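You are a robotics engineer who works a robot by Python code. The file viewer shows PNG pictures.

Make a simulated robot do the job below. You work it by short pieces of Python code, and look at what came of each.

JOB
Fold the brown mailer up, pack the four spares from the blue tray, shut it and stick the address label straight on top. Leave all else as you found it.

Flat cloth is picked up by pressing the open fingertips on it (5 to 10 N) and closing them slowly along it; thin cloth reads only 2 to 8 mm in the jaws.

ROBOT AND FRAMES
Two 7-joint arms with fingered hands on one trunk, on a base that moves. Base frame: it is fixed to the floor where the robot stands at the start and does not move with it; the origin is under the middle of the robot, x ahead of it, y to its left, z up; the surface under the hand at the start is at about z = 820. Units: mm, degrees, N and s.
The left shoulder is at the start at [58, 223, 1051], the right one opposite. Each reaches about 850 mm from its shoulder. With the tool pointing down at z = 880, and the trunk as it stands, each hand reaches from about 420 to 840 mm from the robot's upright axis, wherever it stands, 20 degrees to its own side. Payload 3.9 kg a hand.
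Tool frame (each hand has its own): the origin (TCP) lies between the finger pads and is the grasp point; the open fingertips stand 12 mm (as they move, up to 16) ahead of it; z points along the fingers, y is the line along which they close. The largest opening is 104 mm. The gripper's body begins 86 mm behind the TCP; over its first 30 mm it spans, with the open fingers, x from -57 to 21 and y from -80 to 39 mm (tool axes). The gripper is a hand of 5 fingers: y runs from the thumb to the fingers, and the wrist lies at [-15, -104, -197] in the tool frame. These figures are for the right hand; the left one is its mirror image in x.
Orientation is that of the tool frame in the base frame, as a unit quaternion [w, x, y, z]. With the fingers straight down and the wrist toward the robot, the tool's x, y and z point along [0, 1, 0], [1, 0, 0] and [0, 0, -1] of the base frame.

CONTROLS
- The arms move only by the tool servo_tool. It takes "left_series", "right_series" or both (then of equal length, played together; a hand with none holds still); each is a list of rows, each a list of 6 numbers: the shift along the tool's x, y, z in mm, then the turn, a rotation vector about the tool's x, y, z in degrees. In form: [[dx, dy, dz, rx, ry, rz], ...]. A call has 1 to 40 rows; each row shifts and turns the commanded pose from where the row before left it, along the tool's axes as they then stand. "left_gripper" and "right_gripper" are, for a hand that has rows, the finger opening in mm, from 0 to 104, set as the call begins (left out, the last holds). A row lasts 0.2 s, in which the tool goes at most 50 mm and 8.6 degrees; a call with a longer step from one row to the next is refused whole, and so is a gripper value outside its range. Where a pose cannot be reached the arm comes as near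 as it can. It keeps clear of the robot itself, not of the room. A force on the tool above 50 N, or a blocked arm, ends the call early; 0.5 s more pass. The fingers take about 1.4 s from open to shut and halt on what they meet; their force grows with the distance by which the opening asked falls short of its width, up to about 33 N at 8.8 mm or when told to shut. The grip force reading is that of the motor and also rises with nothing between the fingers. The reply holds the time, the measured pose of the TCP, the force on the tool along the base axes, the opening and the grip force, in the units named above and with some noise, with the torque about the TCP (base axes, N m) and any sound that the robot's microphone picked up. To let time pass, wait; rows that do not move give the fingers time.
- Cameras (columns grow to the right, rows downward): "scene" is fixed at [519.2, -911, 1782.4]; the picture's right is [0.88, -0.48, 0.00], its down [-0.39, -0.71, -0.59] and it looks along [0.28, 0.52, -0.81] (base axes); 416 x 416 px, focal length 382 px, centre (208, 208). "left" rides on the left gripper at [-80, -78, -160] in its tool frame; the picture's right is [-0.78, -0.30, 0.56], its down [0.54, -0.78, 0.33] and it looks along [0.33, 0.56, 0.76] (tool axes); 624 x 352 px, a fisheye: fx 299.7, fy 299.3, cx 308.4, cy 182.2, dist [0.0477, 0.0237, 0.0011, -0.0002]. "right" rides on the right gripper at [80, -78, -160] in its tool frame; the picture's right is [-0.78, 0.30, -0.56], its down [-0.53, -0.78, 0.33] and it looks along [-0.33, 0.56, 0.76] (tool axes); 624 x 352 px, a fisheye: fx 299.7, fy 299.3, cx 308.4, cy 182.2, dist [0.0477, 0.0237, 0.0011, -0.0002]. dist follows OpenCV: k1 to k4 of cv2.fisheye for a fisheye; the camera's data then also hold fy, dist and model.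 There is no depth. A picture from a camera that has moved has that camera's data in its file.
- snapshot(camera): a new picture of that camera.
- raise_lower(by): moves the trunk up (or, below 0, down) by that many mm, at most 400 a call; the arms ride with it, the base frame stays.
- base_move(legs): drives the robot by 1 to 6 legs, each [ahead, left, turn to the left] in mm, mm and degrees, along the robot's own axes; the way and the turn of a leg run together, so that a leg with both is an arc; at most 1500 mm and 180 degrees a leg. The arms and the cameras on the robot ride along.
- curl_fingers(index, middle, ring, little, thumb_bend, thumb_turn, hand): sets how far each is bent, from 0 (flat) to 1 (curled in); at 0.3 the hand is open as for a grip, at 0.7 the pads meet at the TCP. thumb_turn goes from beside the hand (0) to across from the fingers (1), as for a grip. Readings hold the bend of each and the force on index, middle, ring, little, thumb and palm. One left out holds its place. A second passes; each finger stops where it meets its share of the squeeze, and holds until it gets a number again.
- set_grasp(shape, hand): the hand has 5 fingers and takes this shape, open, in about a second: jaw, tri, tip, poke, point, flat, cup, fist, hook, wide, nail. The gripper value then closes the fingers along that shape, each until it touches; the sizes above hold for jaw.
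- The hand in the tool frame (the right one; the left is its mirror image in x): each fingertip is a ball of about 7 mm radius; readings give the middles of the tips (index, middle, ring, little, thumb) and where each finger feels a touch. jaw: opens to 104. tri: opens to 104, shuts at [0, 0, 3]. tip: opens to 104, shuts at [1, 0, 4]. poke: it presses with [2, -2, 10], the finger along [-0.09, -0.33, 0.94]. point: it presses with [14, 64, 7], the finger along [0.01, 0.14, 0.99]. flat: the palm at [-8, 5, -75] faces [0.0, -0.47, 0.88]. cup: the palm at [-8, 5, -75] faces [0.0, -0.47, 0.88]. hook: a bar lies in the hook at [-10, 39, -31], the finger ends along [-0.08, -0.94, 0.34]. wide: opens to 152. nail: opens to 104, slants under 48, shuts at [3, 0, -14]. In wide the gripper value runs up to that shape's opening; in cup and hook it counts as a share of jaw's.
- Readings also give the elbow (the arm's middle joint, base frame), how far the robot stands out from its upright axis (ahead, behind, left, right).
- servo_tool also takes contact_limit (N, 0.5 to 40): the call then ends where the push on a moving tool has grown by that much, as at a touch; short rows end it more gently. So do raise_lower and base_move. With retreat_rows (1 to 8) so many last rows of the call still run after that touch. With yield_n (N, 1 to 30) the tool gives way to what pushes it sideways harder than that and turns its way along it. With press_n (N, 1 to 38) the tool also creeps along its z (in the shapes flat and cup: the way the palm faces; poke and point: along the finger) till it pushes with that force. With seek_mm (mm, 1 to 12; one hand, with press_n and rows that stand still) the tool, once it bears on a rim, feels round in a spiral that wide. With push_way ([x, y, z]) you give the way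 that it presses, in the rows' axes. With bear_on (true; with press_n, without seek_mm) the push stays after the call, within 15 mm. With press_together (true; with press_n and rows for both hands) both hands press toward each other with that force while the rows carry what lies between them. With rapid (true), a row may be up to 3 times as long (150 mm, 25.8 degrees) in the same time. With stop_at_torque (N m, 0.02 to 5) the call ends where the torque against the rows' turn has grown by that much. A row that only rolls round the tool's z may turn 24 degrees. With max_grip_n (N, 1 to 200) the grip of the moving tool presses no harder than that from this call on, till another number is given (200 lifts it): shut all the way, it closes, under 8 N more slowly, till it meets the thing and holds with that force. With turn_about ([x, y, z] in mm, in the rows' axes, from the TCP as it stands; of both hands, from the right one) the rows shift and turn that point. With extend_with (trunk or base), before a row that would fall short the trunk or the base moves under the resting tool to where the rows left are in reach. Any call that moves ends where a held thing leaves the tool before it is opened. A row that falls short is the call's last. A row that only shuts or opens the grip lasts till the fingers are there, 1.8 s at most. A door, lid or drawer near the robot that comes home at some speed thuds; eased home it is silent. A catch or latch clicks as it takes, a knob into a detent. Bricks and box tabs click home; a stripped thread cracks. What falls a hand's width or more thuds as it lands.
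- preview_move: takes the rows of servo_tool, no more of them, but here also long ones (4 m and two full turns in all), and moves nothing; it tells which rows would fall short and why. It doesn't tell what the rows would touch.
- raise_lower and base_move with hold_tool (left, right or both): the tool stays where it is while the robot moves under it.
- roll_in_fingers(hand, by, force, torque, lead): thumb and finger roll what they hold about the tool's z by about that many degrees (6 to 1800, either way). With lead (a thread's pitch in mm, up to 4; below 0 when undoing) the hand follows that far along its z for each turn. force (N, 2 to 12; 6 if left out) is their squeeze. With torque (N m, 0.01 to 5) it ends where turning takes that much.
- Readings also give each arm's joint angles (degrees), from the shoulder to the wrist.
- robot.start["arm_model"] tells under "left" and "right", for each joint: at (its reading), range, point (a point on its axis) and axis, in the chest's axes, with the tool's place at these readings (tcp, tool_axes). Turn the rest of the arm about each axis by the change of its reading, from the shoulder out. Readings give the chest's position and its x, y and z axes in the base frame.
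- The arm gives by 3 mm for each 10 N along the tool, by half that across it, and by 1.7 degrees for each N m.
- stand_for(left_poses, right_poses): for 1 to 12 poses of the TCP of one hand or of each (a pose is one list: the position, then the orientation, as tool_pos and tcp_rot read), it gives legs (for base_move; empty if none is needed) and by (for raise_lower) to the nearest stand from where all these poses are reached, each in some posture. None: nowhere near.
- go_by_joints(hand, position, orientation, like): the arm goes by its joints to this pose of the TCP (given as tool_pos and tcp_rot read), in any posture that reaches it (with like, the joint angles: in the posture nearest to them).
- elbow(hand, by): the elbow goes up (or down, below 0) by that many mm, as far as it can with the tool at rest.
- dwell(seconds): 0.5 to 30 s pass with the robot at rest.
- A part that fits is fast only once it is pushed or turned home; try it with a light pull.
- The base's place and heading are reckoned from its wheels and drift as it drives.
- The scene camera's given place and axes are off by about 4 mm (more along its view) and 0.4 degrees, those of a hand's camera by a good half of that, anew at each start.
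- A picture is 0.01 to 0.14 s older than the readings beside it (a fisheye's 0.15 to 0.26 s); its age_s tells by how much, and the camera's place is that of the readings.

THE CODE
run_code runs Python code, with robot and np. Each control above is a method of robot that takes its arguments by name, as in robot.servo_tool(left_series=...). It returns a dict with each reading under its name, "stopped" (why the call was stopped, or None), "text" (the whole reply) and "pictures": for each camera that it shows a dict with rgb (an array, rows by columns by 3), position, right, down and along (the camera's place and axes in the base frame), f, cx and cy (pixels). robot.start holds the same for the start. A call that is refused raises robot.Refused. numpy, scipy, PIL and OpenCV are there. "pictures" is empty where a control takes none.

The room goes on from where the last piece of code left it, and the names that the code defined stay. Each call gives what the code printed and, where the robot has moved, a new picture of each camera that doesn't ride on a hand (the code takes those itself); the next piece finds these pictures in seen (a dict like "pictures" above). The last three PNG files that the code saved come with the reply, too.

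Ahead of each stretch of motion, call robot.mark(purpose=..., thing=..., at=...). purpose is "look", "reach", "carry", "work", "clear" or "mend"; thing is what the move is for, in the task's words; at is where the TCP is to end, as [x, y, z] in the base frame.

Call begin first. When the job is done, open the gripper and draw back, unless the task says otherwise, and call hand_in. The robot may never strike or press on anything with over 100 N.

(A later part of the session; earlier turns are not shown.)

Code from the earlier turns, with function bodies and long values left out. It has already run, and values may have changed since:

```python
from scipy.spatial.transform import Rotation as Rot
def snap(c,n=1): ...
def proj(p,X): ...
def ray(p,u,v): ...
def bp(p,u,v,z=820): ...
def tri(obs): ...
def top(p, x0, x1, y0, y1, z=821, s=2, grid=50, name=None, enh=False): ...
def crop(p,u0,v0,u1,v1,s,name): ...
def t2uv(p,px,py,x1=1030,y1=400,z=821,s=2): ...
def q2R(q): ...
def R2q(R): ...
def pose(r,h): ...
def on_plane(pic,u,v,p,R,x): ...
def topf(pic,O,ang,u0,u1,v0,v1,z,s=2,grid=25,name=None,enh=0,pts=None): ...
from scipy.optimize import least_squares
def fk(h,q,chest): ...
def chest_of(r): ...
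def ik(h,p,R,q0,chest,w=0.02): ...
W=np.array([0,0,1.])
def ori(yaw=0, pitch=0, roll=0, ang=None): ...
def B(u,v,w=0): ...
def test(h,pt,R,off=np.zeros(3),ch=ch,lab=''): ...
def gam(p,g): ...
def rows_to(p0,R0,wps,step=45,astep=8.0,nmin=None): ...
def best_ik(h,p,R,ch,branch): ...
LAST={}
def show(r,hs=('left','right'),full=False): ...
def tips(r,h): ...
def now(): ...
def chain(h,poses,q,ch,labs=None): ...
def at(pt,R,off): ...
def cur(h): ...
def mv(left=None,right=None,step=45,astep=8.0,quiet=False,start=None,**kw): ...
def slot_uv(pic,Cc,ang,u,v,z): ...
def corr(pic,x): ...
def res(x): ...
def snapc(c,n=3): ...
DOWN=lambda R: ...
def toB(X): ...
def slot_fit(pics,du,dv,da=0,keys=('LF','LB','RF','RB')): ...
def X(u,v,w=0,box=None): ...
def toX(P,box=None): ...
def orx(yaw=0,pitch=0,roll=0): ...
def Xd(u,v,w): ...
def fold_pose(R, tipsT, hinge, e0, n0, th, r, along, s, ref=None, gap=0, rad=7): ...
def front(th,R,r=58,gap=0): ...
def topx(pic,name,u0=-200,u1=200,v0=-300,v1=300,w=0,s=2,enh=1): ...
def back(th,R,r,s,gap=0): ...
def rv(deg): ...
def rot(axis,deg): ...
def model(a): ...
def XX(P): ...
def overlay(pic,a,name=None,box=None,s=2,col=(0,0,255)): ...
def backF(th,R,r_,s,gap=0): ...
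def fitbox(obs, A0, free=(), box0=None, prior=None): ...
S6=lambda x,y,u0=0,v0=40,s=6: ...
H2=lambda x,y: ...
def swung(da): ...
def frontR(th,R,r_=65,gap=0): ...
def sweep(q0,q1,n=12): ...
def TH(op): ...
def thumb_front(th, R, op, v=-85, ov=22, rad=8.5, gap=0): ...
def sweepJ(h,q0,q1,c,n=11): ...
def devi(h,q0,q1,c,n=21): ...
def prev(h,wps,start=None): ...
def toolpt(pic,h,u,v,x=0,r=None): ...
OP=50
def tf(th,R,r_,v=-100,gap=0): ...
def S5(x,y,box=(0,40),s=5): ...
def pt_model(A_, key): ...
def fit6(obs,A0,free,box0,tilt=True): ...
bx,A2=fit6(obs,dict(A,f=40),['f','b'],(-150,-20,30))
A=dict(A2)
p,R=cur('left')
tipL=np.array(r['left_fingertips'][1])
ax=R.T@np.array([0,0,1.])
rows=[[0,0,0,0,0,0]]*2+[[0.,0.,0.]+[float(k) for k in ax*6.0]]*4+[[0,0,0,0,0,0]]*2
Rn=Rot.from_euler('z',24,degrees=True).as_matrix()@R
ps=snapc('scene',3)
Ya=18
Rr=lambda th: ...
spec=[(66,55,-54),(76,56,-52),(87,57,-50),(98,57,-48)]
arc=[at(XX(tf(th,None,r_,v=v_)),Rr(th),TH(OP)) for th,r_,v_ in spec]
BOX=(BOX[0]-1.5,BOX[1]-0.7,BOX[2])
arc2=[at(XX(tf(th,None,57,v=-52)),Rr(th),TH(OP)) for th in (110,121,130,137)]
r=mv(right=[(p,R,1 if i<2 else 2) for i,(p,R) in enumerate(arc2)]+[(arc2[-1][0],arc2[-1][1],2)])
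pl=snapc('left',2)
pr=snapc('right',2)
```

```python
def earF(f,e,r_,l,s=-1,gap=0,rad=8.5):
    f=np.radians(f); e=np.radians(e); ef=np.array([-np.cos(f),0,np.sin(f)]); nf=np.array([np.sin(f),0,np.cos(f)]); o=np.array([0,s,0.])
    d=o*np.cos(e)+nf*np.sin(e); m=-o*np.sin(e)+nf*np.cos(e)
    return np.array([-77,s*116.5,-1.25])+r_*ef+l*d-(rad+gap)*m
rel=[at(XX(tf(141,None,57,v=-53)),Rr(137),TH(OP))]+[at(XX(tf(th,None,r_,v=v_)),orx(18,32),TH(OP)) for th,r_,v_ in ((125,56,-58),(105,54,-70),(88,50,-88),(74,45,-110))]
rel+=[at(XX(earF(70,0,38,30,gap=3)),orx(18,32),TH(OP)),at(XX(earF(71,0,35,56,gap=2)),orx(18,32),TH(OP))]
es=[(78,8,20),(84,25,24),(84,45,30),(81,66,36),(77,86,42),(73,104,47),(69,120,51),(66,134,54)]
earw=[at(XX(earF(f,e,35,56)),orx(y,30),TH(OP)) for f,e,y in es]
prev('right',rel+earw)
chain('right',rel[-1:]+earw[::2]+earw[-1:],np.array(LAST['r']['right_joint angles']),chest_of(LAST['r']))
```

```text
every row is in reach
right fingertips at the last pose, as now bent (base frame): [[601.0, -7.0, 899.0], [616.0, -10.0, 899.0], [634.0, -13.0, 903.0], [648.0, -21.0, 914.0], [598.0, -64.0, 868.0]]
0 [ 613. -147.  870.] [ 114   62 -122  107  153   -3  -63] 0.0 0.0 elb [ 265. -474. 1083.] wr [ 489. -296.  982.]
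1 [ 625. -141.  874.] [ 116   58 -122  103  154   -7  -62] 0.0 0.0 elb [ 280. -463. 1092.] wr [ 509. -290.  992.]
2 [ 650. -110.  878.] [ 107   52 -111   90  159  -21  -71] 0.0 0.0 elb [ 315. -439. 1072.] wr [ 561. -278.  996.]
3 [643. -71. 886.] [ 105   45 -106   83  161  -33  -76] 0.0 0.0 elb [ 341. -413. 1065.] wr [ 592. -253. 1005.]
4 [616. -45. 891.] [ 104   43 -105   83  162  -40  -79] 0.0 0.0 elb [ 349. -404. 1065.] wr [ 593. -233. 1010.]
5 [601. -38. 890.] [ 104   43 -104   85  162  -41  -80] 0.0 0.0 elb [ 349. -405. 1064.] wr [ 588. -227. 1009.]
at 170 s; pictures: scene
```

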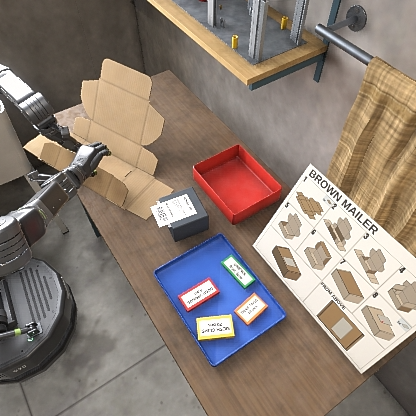

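```python
robot.mark(purpose='reach',thing='right front ear of the mailer',at=[float(k) for k in rel[-1][0]])
r=mv(right=[(p,R,2) for p,R in rel]); show(r,['left'])
print(toX(tips(r,'right')).round(1))
A['f']=73
ps=snapc('scene',3); pl=snapc('left',2); pr=snapc('right',2)
overlay(ps,A,'s.png',(0,40,180,260),5); overlay(pl,A,'l.png',None,2); overlay(pr,A,'r.png',None,2)
```

```text
t 173.3 stopped: None
  right pos [ 613.9 -147.6  867.4] B [-147.6 -206.3   44.9] F [-0.7, 0.4, 0.1] T [-0.02, 0.0, 0.0] w 50.3 ff [0.1, 0.0, 0.0, 0.0, 0.0, 0.0] q [114, 62, -120, 107, 143, -3, -54] elb [266.8, -473.9, 1079.7]
  extra {'left_still pressing with': 27, 'left_touch': [None, [7.6, 112.3, -17.7], None, None, None], "right joints allow a turn about the tool's z of": [20.0, -170.0], 'stops so far': 1}
   err right [ 0.8 -0.3 -2.7] 0.4
t 173.3 stopped: None
  left pos [509.4  56.1 860.6] B [-233.7    5.8   38.1] F [4.8, 0.6, 26.8] T [1.42, -2.73, -0.32] w 0.1 ff [0.0, 27.1, 0.0, 0.1, 0.0, 0.0] q [101, 22, -85, 97, 84, -98, 100] elb [415.2, 354.3, 1055.7]
  extra {'left_still pressing with': 27, 'left_touch': [None, [7.6, 112.3, -17.7], None, None, None], "right joints allow a turn about the tool's z of": [20.0, -170.0], 'stops so far': 1}
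[[ -46.2 -150.6   58.4]
 [ -41.5 -164.8   58.7]
 [ -37.1 -183.1   62.3]
 [ -36.9 -199.6   73.5]
 [ -97.  -172.3   25.2]]
at 173 s; pictures: scene, s.png, l.png, r.png
```

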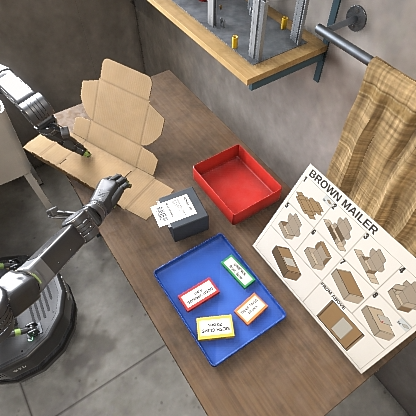

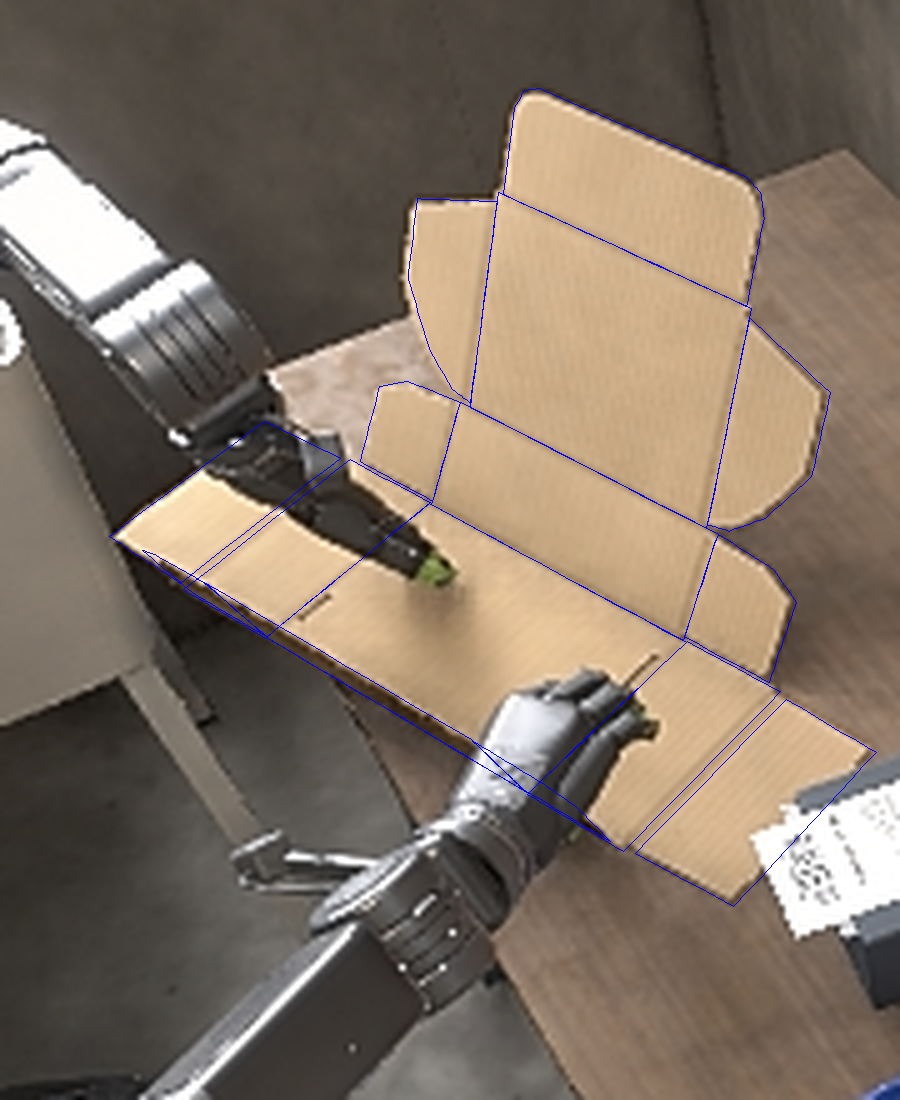

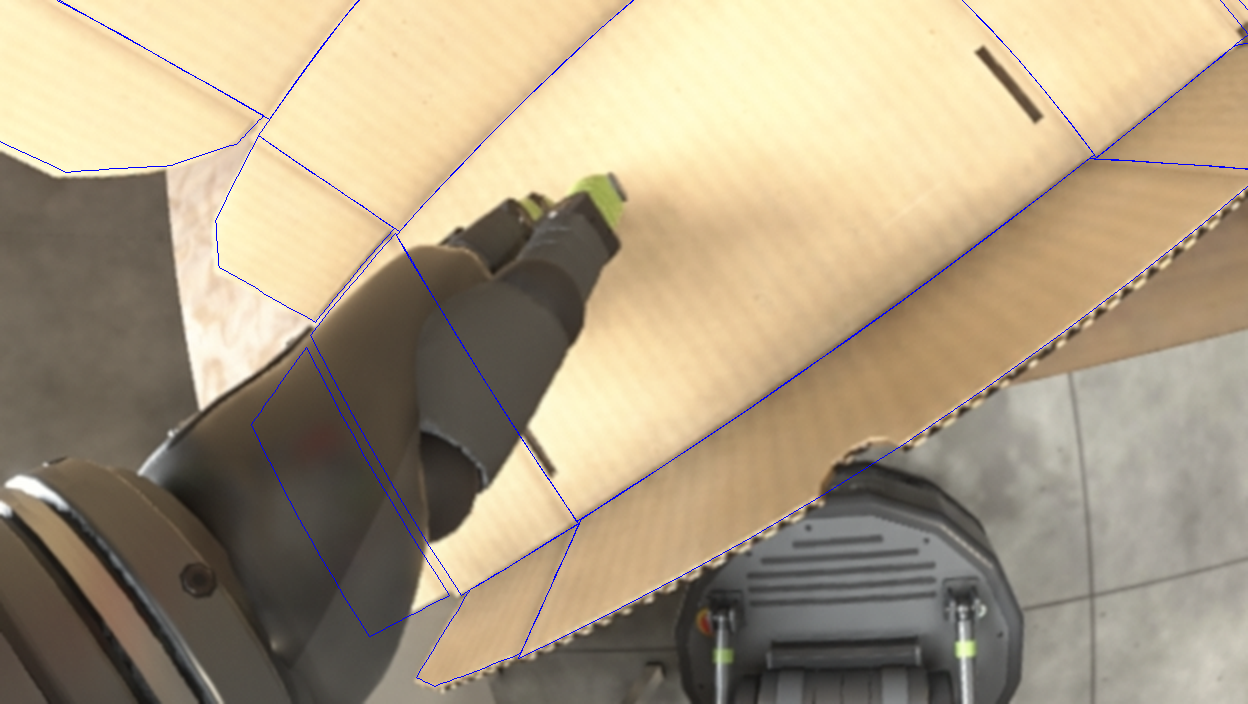

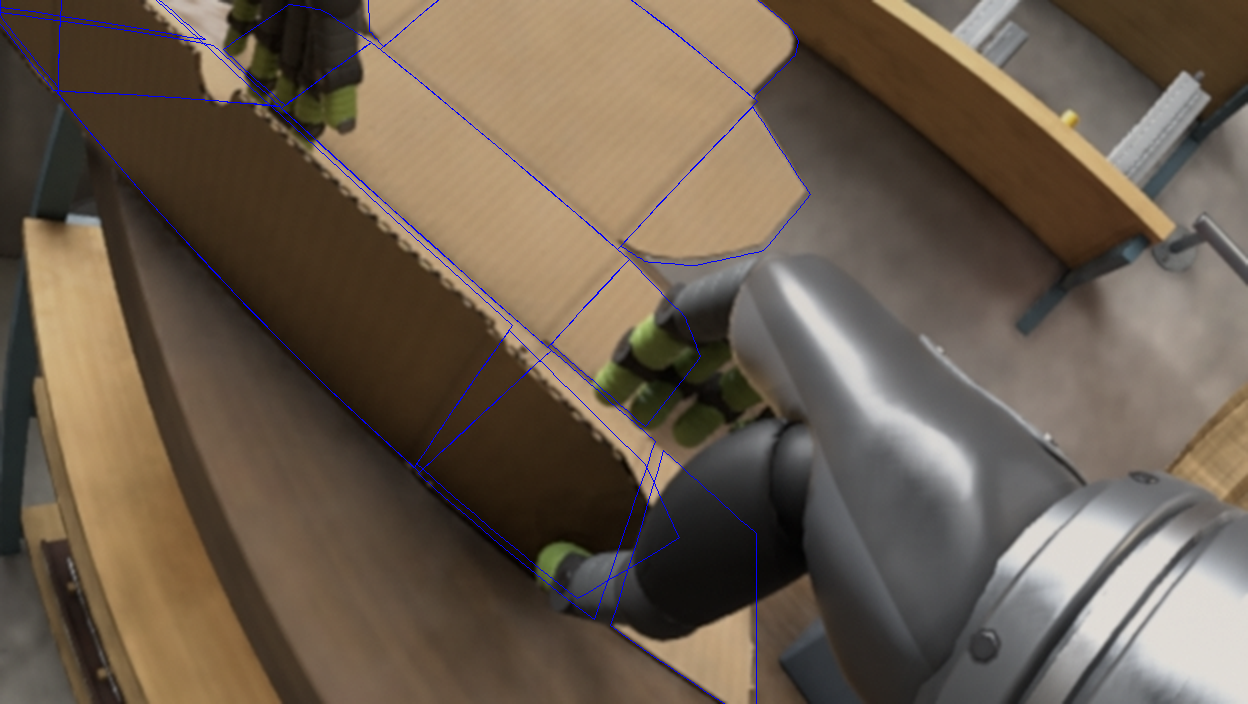

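```python
robot.mark(purpose='work',thing='right front ear of the mailer',at=[float(k) for k in earw[-1][0]])
r=mv(right=[(p,R,2) for p,R in earw]+[(earw[-1][0],earw[-1][1],2)]); show(r,['left'])
print(toX(tips(r,'right')).round(1))
A['f']=66; A['efR']=134
ps=snapc('scene',3); pl=snapc('left',2); pr=snapc('right',2)
overlay(ps,A,'s.png',(0,40,180,260),5); overlay(pl,A,'l.png',None,2); overlay(pr,A,'r.png',None,2)
```

```text
t 177.3 stopped: None
  right pos [600.9 -36.5 889.6] B [-150.7  -94.5   67.1] F [-0.1, 0.6, -0.7] T [-0.03, -0.02, 0.03] w 50.4 ff [0.1, 0.1, 0.0, 0.0, 0.7, 0.0] q [91, 44, -84, 85, 141, -46, -66] elb [346.9, -406.9, 1016.1]
  extra {'left_mean force': [4.33, -0.04, 27.36], 'left_still pressing with': 27, 'left_touch': [None, [8.1, 111.8, -18.1], None, None, None], 'right_mean force': [0.58, -0.23, -0.27], 'right_touch': [None, None, None, None, [6.8, -32.3, 5.5]], "right joints allow a turn about the tool's z of": [50.0, -130.0], 'stops so far': 1}
   err right [-0.   1.3 -0.6] 0.4
t 177.3 stopped: None
  left pos [509.5  56.2 860.6] B [-233.6    5.9   38.1] F [4.6, -0.6, 27.1] T [1.45, -2.73, -0.3] w 0.1 ff [0.0, 27.7, 0.0, 0.0, 0.1, 0.0] q [101, 22, -86, 97, 84, -98, 100] elb [412.2, 354.6, 1062.5]
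  extra {'left_mean force': [4.33, -0.04, 27.36], 'left_still pressing with': 27, 'left_touch': [None, [8.1, 111.8, -18.1], None, None, None], 'right_mean force': [0.58, -0.23, -0.27], 'right_touch': [None, None, None, None, [6.8, -32.3, 5.5]], "right joints allow a turn about the tool's z of": [50.0, -130.0], 'stops so far': 1}
[[-19.4 -33.1  79.5]
 [ -7.2 -41.8  79.6]
 [  7.3 -53.8  83.2]
 [ 17.6 -66.7  94.4]
 [-48.1 -83.   48.6]]
at 177 s; pictures: scene, s.png, l.png, r.png
```

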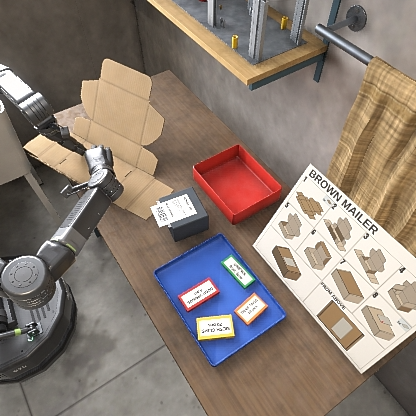

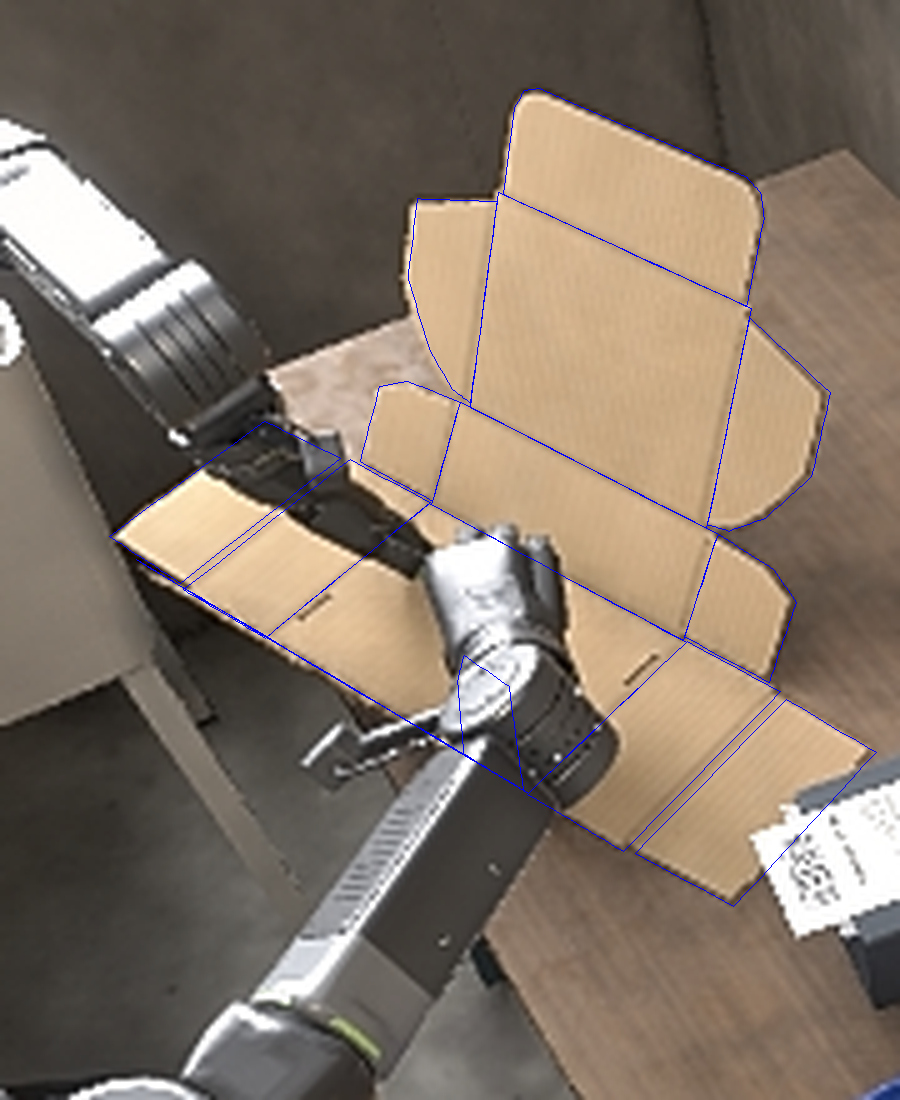

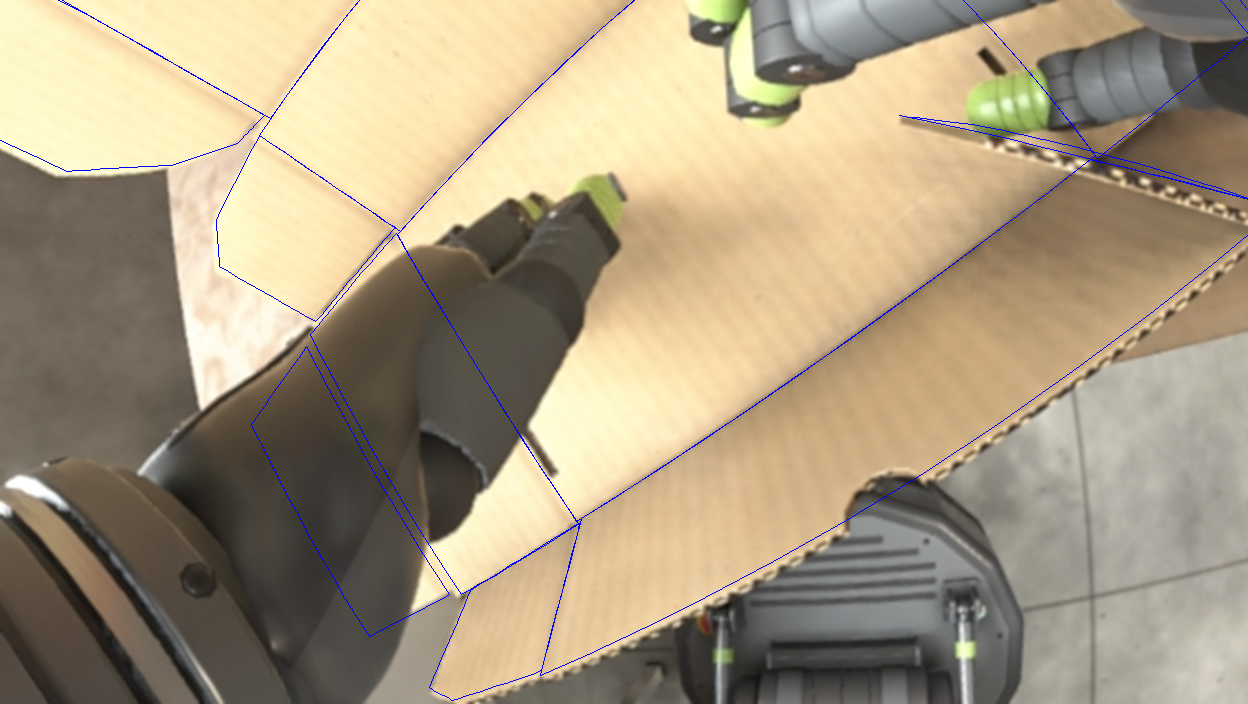

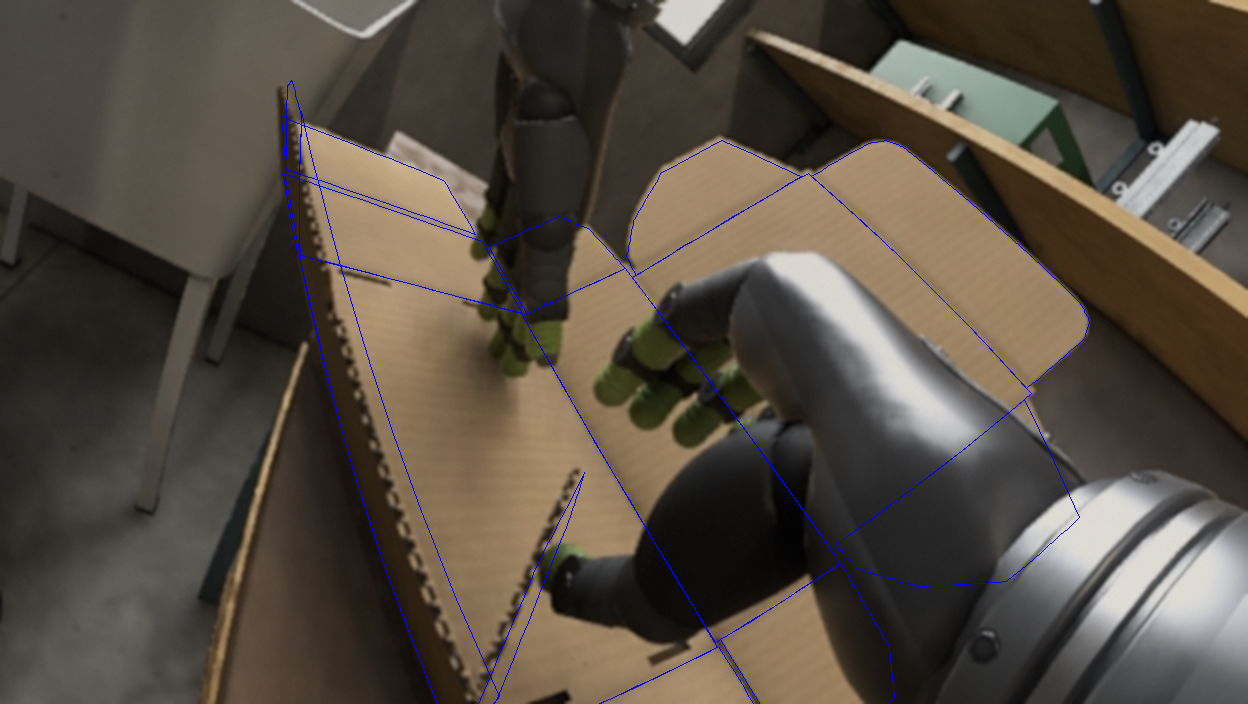

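```python
def IX(op,h='right'): return np.array([5.5 if h=='right' else -5.5,op/2+7,4.])
def earB(b,e,r_,l,s=-1,gap=0,rad=8.5):
    b=np.radians(b); e=np.radians(e); eb=np.array([np.cos(b),0,np.sin(b)]); nb=np.array([-np.sin(b),0,np.cos(b)]); o=np.array([0,s,0.])
    d=o*np.cos(e)+nb*np.sin(e); m=-o*np.sin(e)+nb*np.cos(e)
    return np.array([77,s*116.5,-1.25])+r_*eb+l*d-(rad+gap)*m
OP=38
w1=[at(X(-22,-108,52),orx(50,30),TH(48))+(2,),at(X(5,-150,50),orx(40,28),TH(44))+(2,),at(X(95,-208,66),orx(22,24),IX(OP))+(3,),at(X(134,-206,46),orx(16,22),IX(OP))+(2,),at(X(132,-183,42),orx(15,22),IX(OP))+(2,)]
prev('right',w1)
robot.mark(purpose='reach',thing='right back ear of the mailer',at=[float(k) for k in w1[-1][0]])
r=mv(right=w1,right_gripper=OP); show(r,['left'])
print(toX(tips(r,'right')).round(1))
A['f']=68; A['efR']=72
ps=snapc('scene',3); pl=snapc('left',2); pr=snapc('right',2)
overlay(ps,A,'s.png',(0,40,200,260),5); overlay(pl,A,'l.png',None,2); overlay(pr,A,'r.png',None,2)
```

```text
every row is in reach
right fingertips at the last pose, as now bent (base frame): [[807.0, -66.0, 866.0], [818.0, -78.0, 866.0], [830.0, -92.0, 870.0], [837.0, -105.0, 882.0], [766.0, -112.0, 844.0]]
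t 180.0 stopped: None
  right pos [790.  -91.3 859. ] B [  32.8 -165.8   36.5] F [-0.1, -0.1, 0.9] T [-0.01, 0.01, -0.01] w 37.9 ff [0.1, 0.0, 0.0, 0.0, 0.0, 0.0] q [100, 29, -101, 56, 128, -26, -37] elb [396.7, -334.4, 1047.3]
  extra {'left_still pressing with': 27, 'left_touch': [None, [8.2, 112.3, -17.6], None, None, None], "right joints allow a turn about the tool's z of": [10.0, -30.0], 'stops so far': 1}
   err right [ 1.8 -0.6  0.5] 0.3
t 180.0 stopped: None
  left pos [508.3  55.7 861.5] B [-234.8    5.5   39. ] F [4.1, 0.3, 26.6] T [1.39, -2.64, -0.2] w 0.1 ff [0.1, 26.4, 0.0, 0.1, 0.0, 0.0] q [101, 22, -86, 97, 84, -98, 100] elb [412.4, 353.7, 1060.9]
  extra {'left_still pressing with': 27, 'left_touch': [None, [8.2, 112.3, -17.6], None, None, None], "right joints allow a turn about the tool's z of": [10.0, -30.0], 'stops so far': 1}
[[ 133.3 -184.    42.3]
 [ 137.6 -200.6   42.5]
 [ 141.  -217.4   46.9]
 [ 142.6 -232.    58.3]
 [  87.1 -202.7   23.7]]
at 180 s; pictures: scene, s.png, l.png, r.png
```

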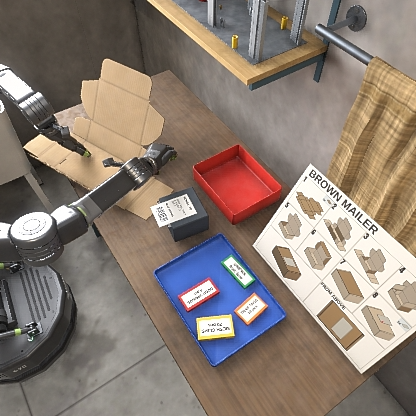

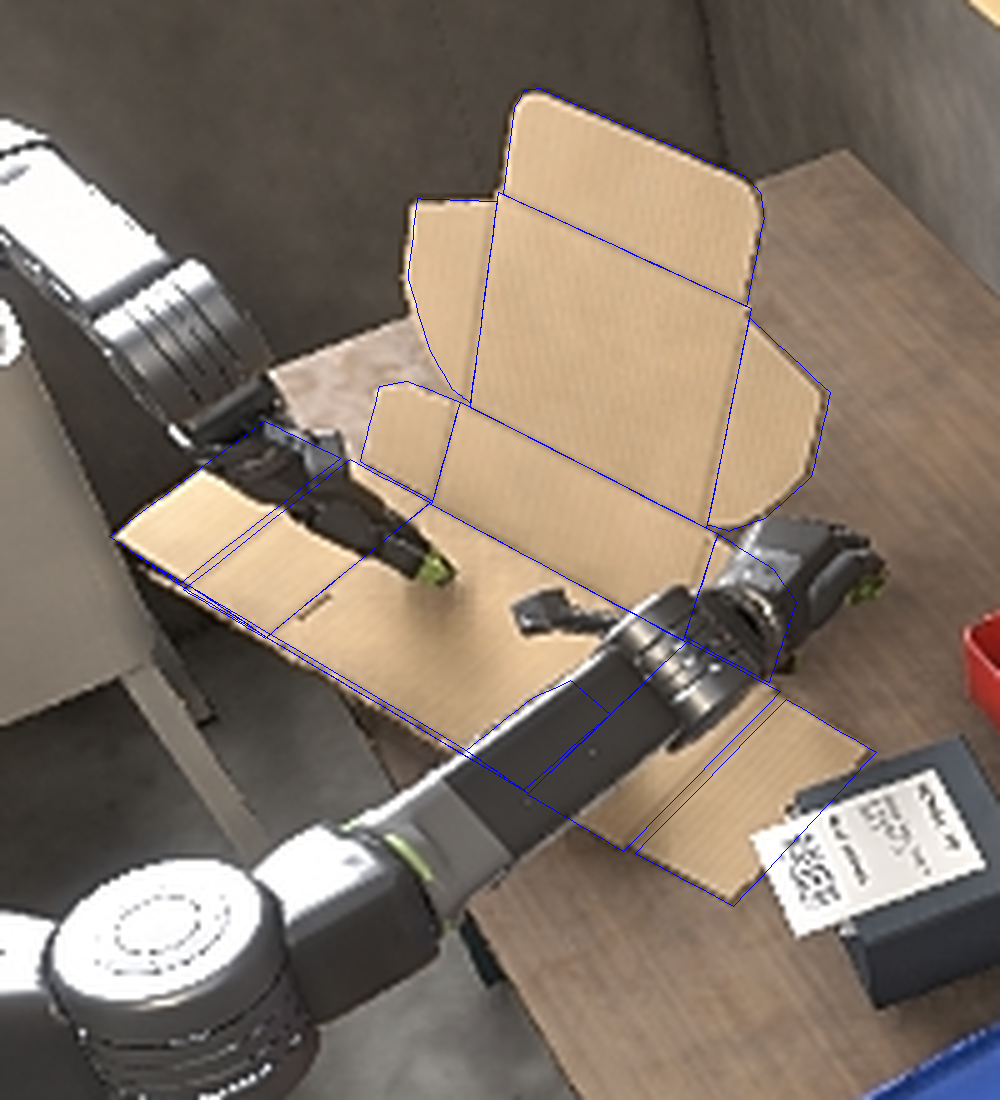

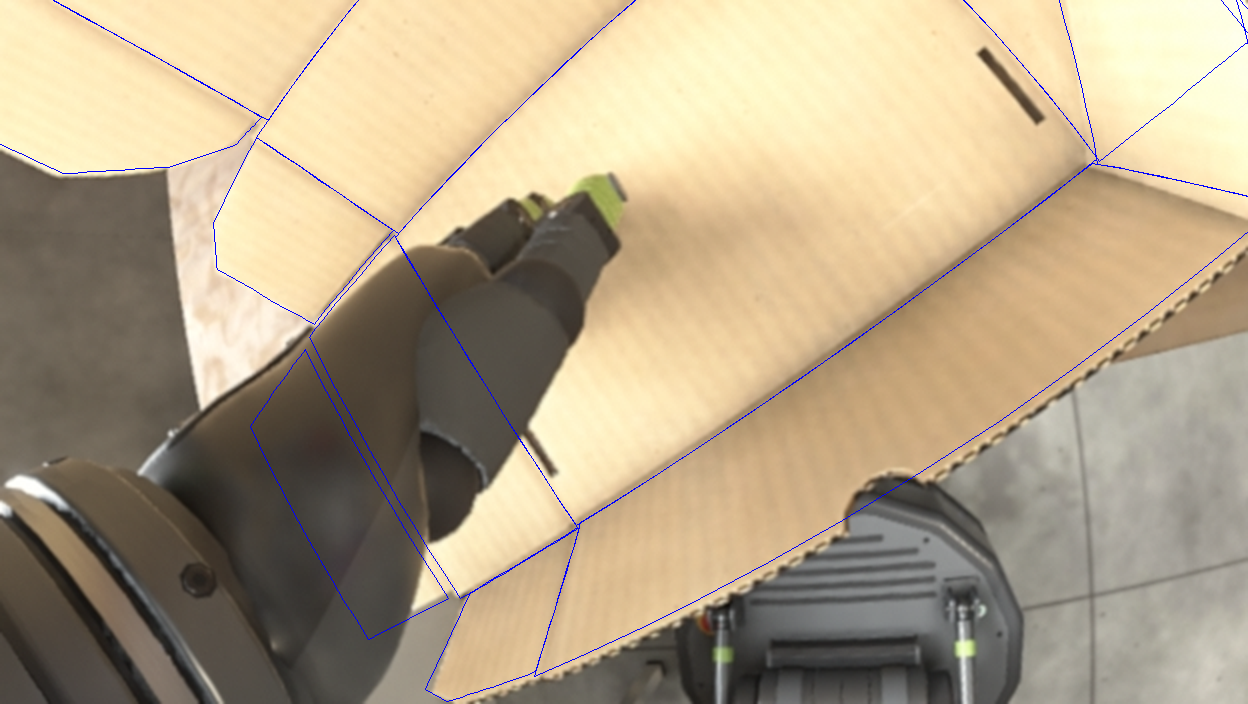

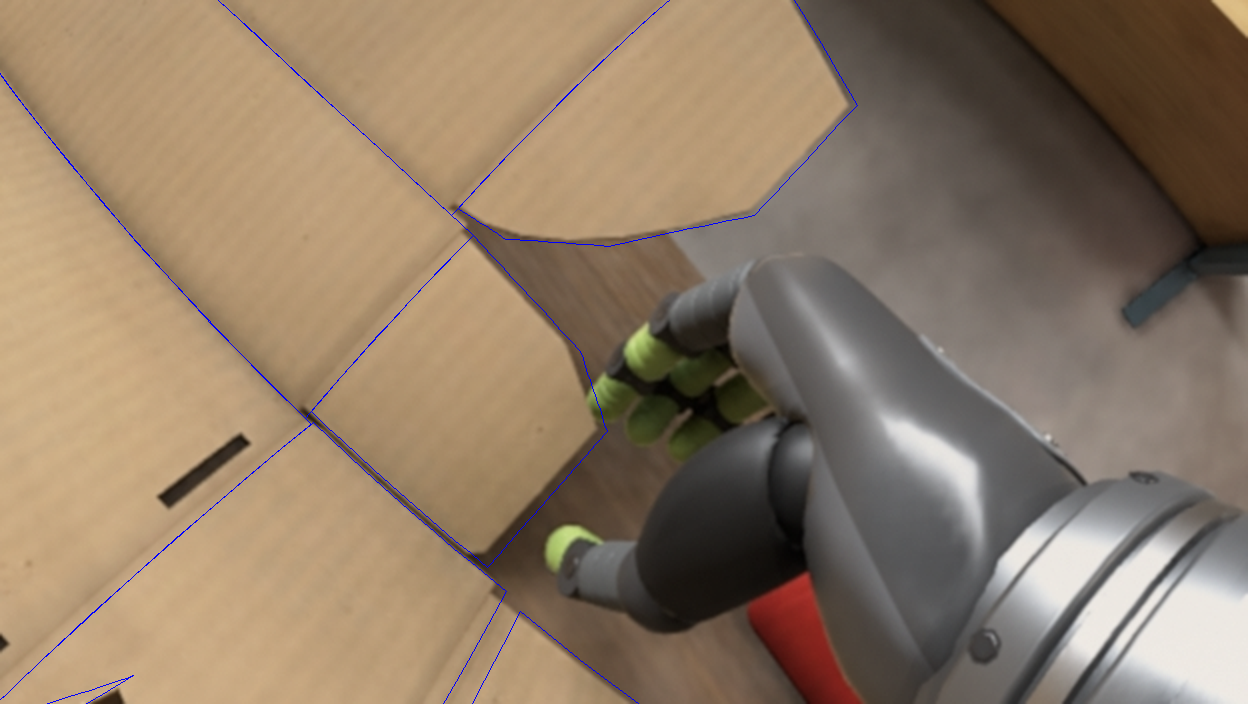

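```python
A['f']=64
r=LAST['r']; pL,RL=cur('left'); P0=tips(r,'left')[1].copy()
def about(P,deg,pt): return P+Rot.from_euler('z',deg,degrees=True).as_matrix()@(pt-P)
h0=X(128,-177,43)
w2=[at(h0,orx(15,22),IX(OP))+(2,)]+[at(about(P0,a,h0)+[0,0,min(-a,8)*0.6],orx(15+a*0.7,22),IX(OP))+(2,) for a in (-4,-9,-15,-21,-26,-29.5)]
prev('right',w2)
robot.mark(purpose='mend',thing='mailer blank (turn it square again)',at=[float(k) for k in w2[-1][0]])
r=robot.servo_tool(left_series=[[0,0,0,0,0,0]]*3,press_n=3.5,push_way=DOWN(RL),bear_on=True); show(r,['left'])
print(toB(P0).round(1),toB(tips(r,'left')[1]).round(1))
```

```text
every row is in reach
right fingertips at the last pose, as now bent (base frame): [[683.0, -142.0, 869.0], [690.0, -158.0, 869.0], [696.0, -174.0, 873.0], [699.0, -189.0, 885.0], [640.0, -167.0, 850.0]]
t 181.1 stopped: None
  left pos [508.8  58.  869. ] B [-234.1    7.8   46.5] F [5.4, 1.3, 15.3] T [0.75, -1.48, -0.23] w 0.1 ff [0.0, 14.4, 0.0, 0.0, 0.0, 0.1] q [101, 22, -84, 96, 86, -98, 98] elb [414.3, 357.5, 1062.4]
  extra {'left_mean force': [5.44, 0.71, 16.78], 'left_still pressing with': 3.5, 'left_touch': [None, [8.1, 106.6, -9.5], None, None, None], 'right_mean force': [-0.02, 0.12, 0.03], "left joints allow a turn about the tool's z of": [170.0, -80.0], 'stops so far': 1}
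[-142.3   51.2    5.2] [-151.4   51.1    5.9]
at 181 s; pictures: scene
```

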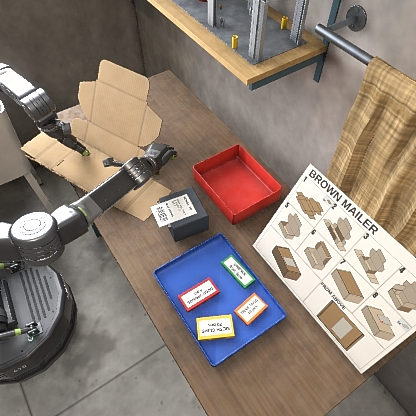

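```python
r=robot.dwell(seconds=1.0); show(r)
print(toB(tips(r,'left')[1]).round(1))
ps=snapc('scene',3); pl=snapc('left',2); pr=snapc('right',2)
overlay(ps,A,'s.png',(0,40,200,260),5); overlay(pl,A,'l.png',None,2); overlay(pr,A,'r.png',None,2)
```

```text
t 182.1 stopped: None
  left pos [505.1  56.4 872.5] B [-237.9    6.5   50. ] F [1.4, -0.4, 4.3] T [0.25, -0.54, -0.05] w 0.1 ff [0.0, 5.0, 0.1, 0.1, 0.0, 0.1] q [101, 22, -84, 95, 88, -99, 98] elb [414.3, 357.5, 1062.4]
  right pos [791.2 -90.1 859. ] B [  34.1 -164.7   36.5] F [0.1, 0.0, 0.2] T [0.01, 0.01, 0.0] w 37.9 ff [0.0, 0.1, 0.0, 0.0, 0.1, 0.0] q [100, 29, -102, 56, 128, -26, -37] elb [397.3, -331.5, 1049.6]
  extra {'left_mean force': [3.65, 0.68, 10.49], 'left_still pressing with': 3.5, 'left_touch': [None, [6.6, 105.8, -9.0], None, None, None], 'right_mean force': [0.15, 0.21, -0.21], 'stops so far': 1}
[-158.3   48.8    7.1]
at 182 s; pictures: scene, s.png, l.png, r.png
```

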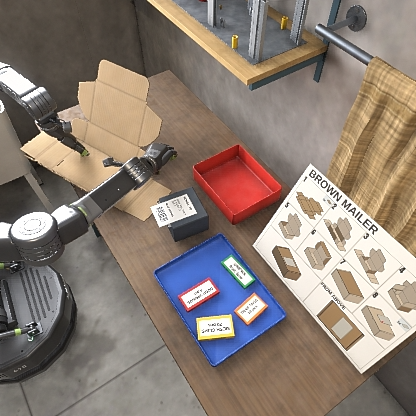

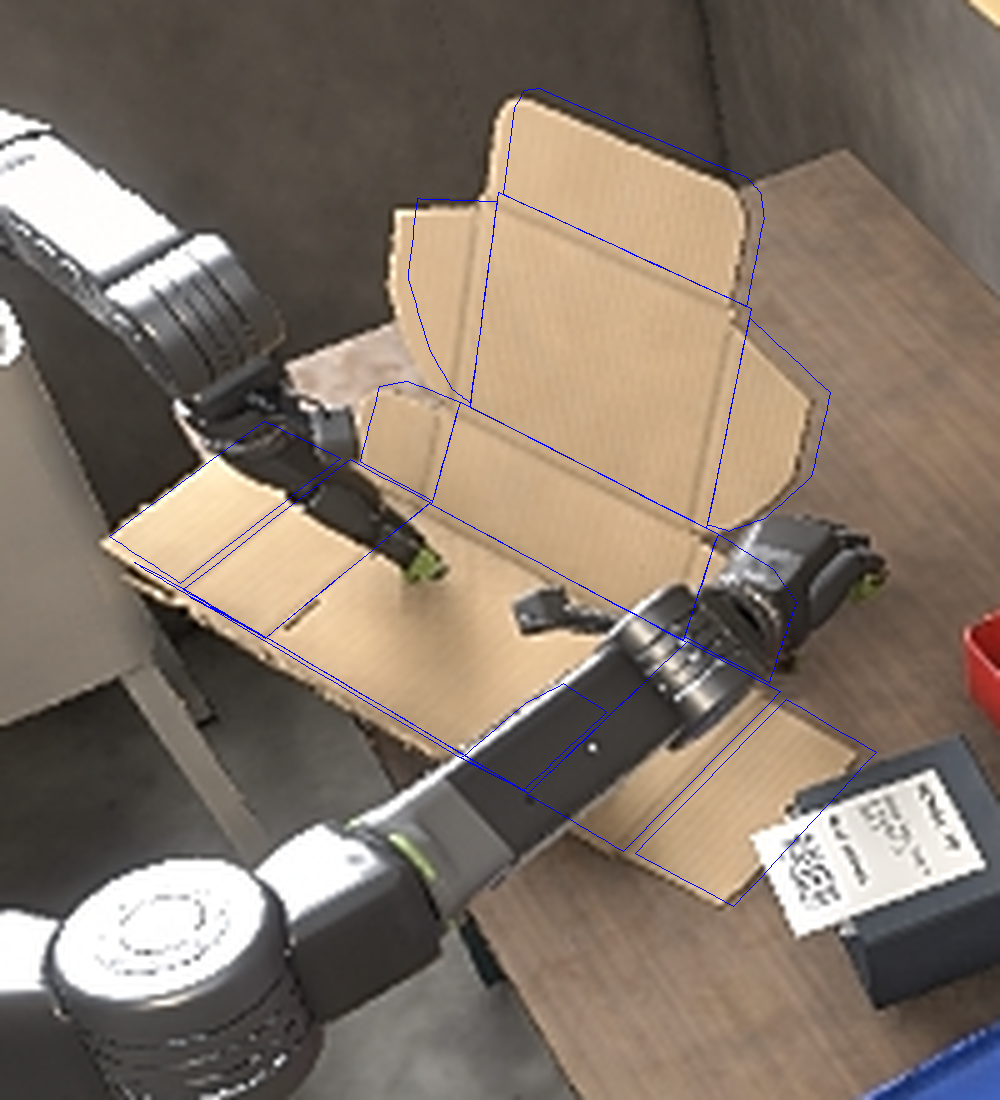

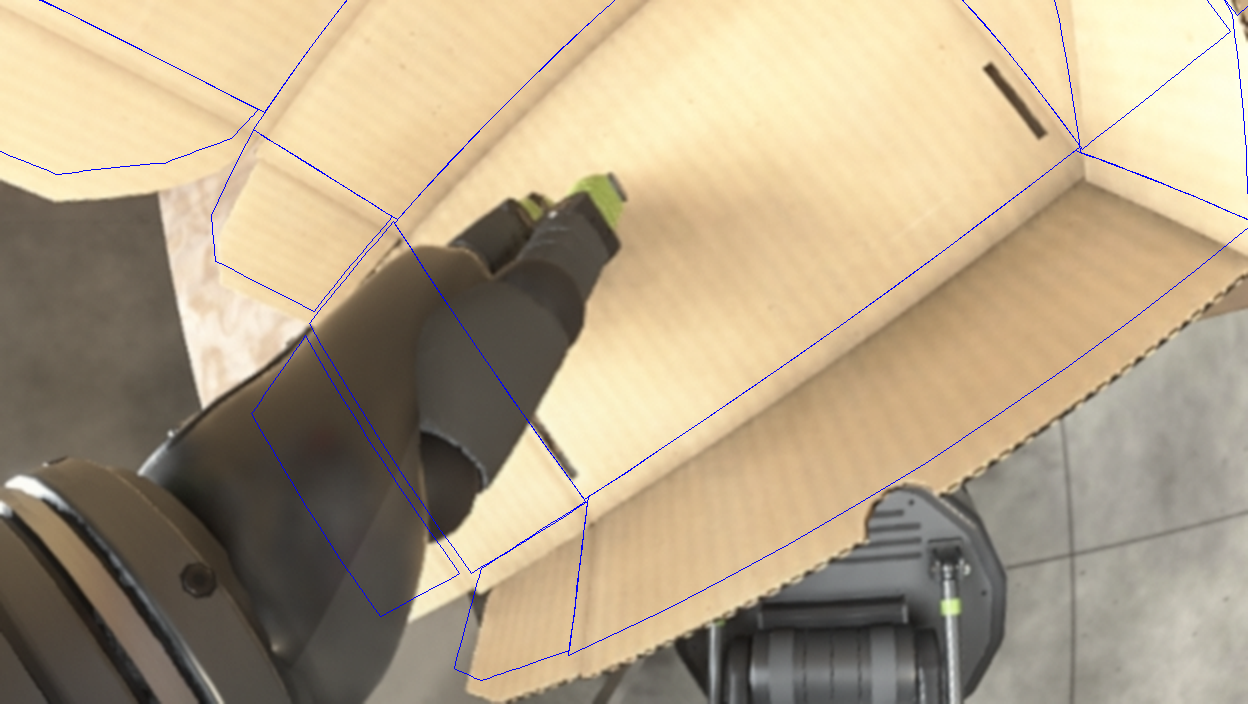

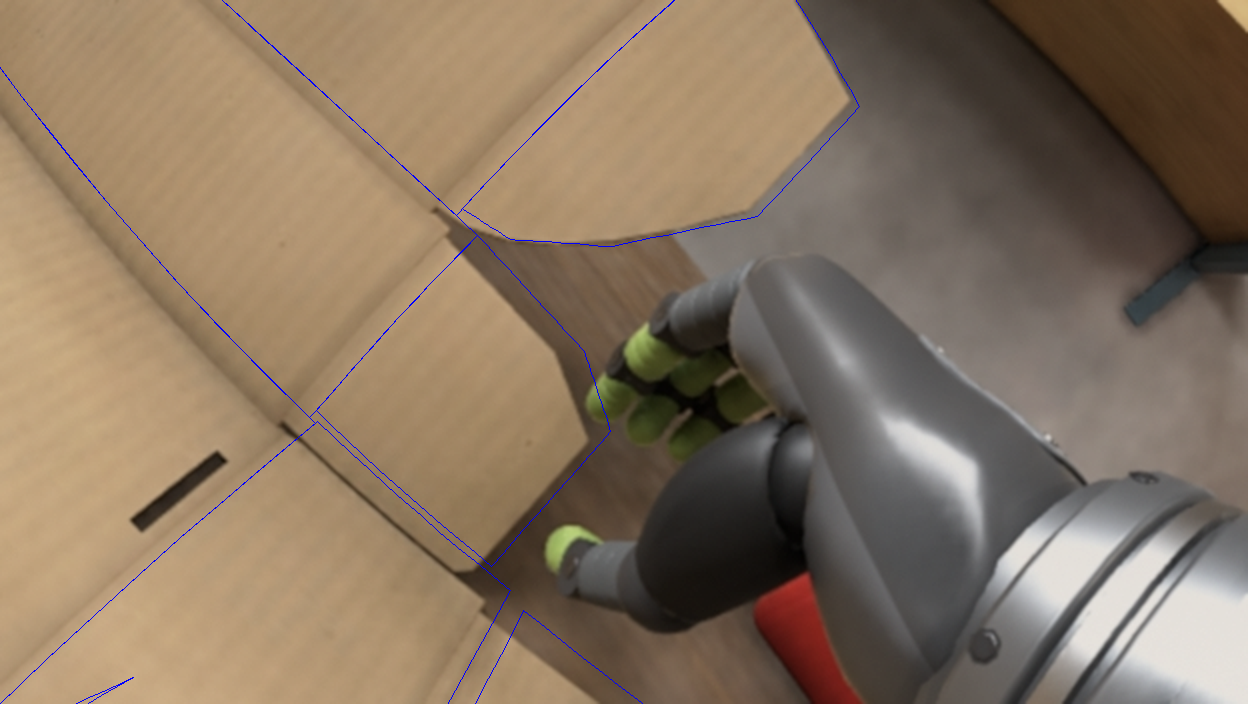

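```python
import cv2
from scipy.ndimage import map_coordinates, gaussian_filter
from matplotlib.path import Path as MPath
```

```text
Traceback (most recent call last):
  File "code84", line 4, in <module>
    from matplotlib.path import Path as MPath
ModuleNotFoundError: No module named 'matplotlib'
at 182 s; pictures: none, as the robot has not moved
```

```python
import cv2
from scipy.ndimage import map_coordinates, gaussian_filter
FREE={'f':[1],'t':[1,2,3,4,5],'efL':[1,2,3],'efR':[1,2,3],'ebL':[1,2,3],'ebR':[1,2,3],'wL':[2,3,4],'wR':[2,3,4],'oL':[0,2],'oR':[0,2],'iL':[0,1,2],'iR':[0,1,2]}
def inpoly(P,poly):
    x,y=P[:,0],P[:,1]; c=np.zeros(len(P),bool); n=len(poly)
    for i in range(n):
        a,b=poly[i],poly[(i+1)%n]
        c^=((a[1]>y)!=(b[1]>y))&(x<(b[0]-a[0])*(y-a[1])/(b[1]-a[1]+1e-12)+a[0])
    return c
def XB(P,bx):
    o=X(0,0,0,bx); return o+P[...,0:1]*(X(1,0,0,bx)-o)+P[...,1:2]*(X(0,1,0,bx)-o)+P[...,2:3]*W
def samples(A_,skip=()):
    M=model(A_); S=[];T=[];N=[]
    M0=model({})
    for n,idx in FREE.items():
        if n in skip: continue
        poly=M[n]
        for i in idx:
            a,b=poly[i],poly[(i+1)%len(poly)]; L=np.linalg.norm(M0[n][i]-M0[n][(i+1)%len(poly)]); k=max(1,int(L/9))
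            for t in (np.arange(k)+.5)/k: S.append(a+(b-a)*t); T.append((b-a)/L); N.append(n)
    return np.array(S),np.array(T),N,M
def autofit(pics,A0,box0,free=(),skip=(),rng=(16,8,4,3),fixbox=False,verbose=True):
    x=np.r_[box0,[A0.get(k,0) for k in free]].astype(float); x0=x.copy()
    imgs=[np.stack([gaussian_filter(p['rgb'][...,c].astype(float),0.8) for c in range(3)],-1) for p in pics]
    for rg in rng:
        A_=dict(A0,**dict(zip(free,x[3:]))); S,T,N,M=samples(A_,skip); obs=[]
        for p,I in zip(pics,imgs):
            cam=toX(p['position'],tuple(x[:3])); vis=np.ones(len(S),bool)
            for n,poly in M.items():
                e1=poly[1]-poly[0]; e1/=np.linalg.norm(e1); nn=np.cross(e1,poly[-1]-poly[0]); nn/=np.linalg.norm(nn); e2=np.cross(nn,e1)
                d=S-cam; t=((poly[0]-cam)@nn)/(d@nn+1e-9); H=cam+d*t[:,None]-poly[0]
                vis&=~((t>0)&((1-t)*np.linalg.norm(d,axis=1)>4)&inpoly(np.c_[H@e1,H@e2],np.c_[(poly-poly[0])@e1,(poly-poly[0])@e2]))
            Pw=XB(S,tuple(x[:3])); uv=proj(p,Pw); tv=proj(p,XB(S+T,tuple(x[:3])))-uv; tv/=np.linalg.norm(tv,axis=1)[:,None]+1e-9; nv=np.c_[-tv[:,1],tv[:,0]]
            h,w=I.shape[:2]; R_=rg if p.get('model')=='fisheye' else max(2,rg/2.5)
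            vis&=(uv[:,0]>R_+3)&(uv[:,0]<w-R_-4)&(uv[:,1]>R_+3)&(uv[:,1]<h-R_-4)&(((Pw-p['position'])@p['along'])>20)
            s=np.arange(-R_-2,R_+2.01,0.25); idx=[];tg=[];nr=[]
            for i in np.where(vis)[0]:
                q=uv[i]+s[:,None]*nv[i]
                pr_=np.mean([np.stack([map_coordinates(I[...,c],[q[:,1]+k*tv[i,1],q[:,0]+k*tv[i,0]],order=1) for c in range(3)],-1) for k in (-1,0,1)],0)
                g=np.linalg.norm(pr_[8:]-pr_[:-8],axis=1)[4:-4]; j=int(np.argmax(g)); a,b=pr_[j],pr_[min(j+16,len(pr_)-1)]
                card=lambda c:c[0]>60 and c[0]>c[2]*1.18 and c[0]>=c[1]
                hand=lambda c:c[1]>c[0]*1.02 or c[2]>c[0]*0.97
                if g[j]>14 and (card(a) or card(b)) and not(hand(a) or hand(b)): idx.append(i); tg.append(uv[i]+s[j+8]*nv[i]); nr.append(nv[i])
            obs.append((p,np.array(idx,int),np.array(tg).reshape(-1,2),np.array(nr).reshape(-1,2)))
        def f(y):
            S2=samples(dict(A0,**dict(zip(free,y[3:]))),skip)[0]
            out=[((proj(p,XB(S2[i],tuple(y[:3])))-tg)*nr).sum(1)*(0.6 if p.get('model')=='fisheye' else 1) for p,i,tg,nr in obs if len(i)]
            return np.concatenate(out+[(y[:3]-x0[:3])*(30 if fixbox else 0.01),(y[3:]-x0[3:])*0.02])
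        sol=least_squares(f,x,loss='cauchy',f_scale=max(0.7,rg/6),max_nfev=15); x=sol.x
    if verbose: print('box',x[:3].round(1),{k:round(float(v),1) for k,v in zip(free,x[3:])},'n',[len(o[1]) for o in obs],'med res',np.median(np.abs(sol.fun)).round(2))
    return tuple(float(k) for k in x[:3]),dict(A0,**{k:float(v) for k,v in zip(free,x[3:])})
import time; t0=time.time()
bx,A2=autofit([ps,pl,pr],A,(BOX[0]-12,BOX[1]-2,BOX[2]),free=('f','b','lid','efR')); print(time.time()-t0)
BOX=bx; A=A2
overlay(ps,A,'s.png',(0,40,200,260),5); overlay(pl,A,'l.png',None,2); overlay(pr,A,'r.png',None,2)
print(toX(tips(LAST['r'],'left')[1]).round(1),toX(tips(LAST['r'],'right')).round(1))
```

```text
box [-154.9  -26.4   22.7] {'f': 64.4, 'b': 50.4, 'lid': 12.3, 'efR': 59.7} n [178, 69, 39] med res 0.49
1.999727725982666
[25.9 70.6  7.1] [[ 144.4 -188.3   42.4]
 [ 148.6 -204.8   42.6]
 [ 152.  -221.7   47. ]
 [ 153.5 -236.3   58.4]
 [  98.2 -206.9   23.6]]
at 182 s; pictures: s.png, l.png, r.png
```

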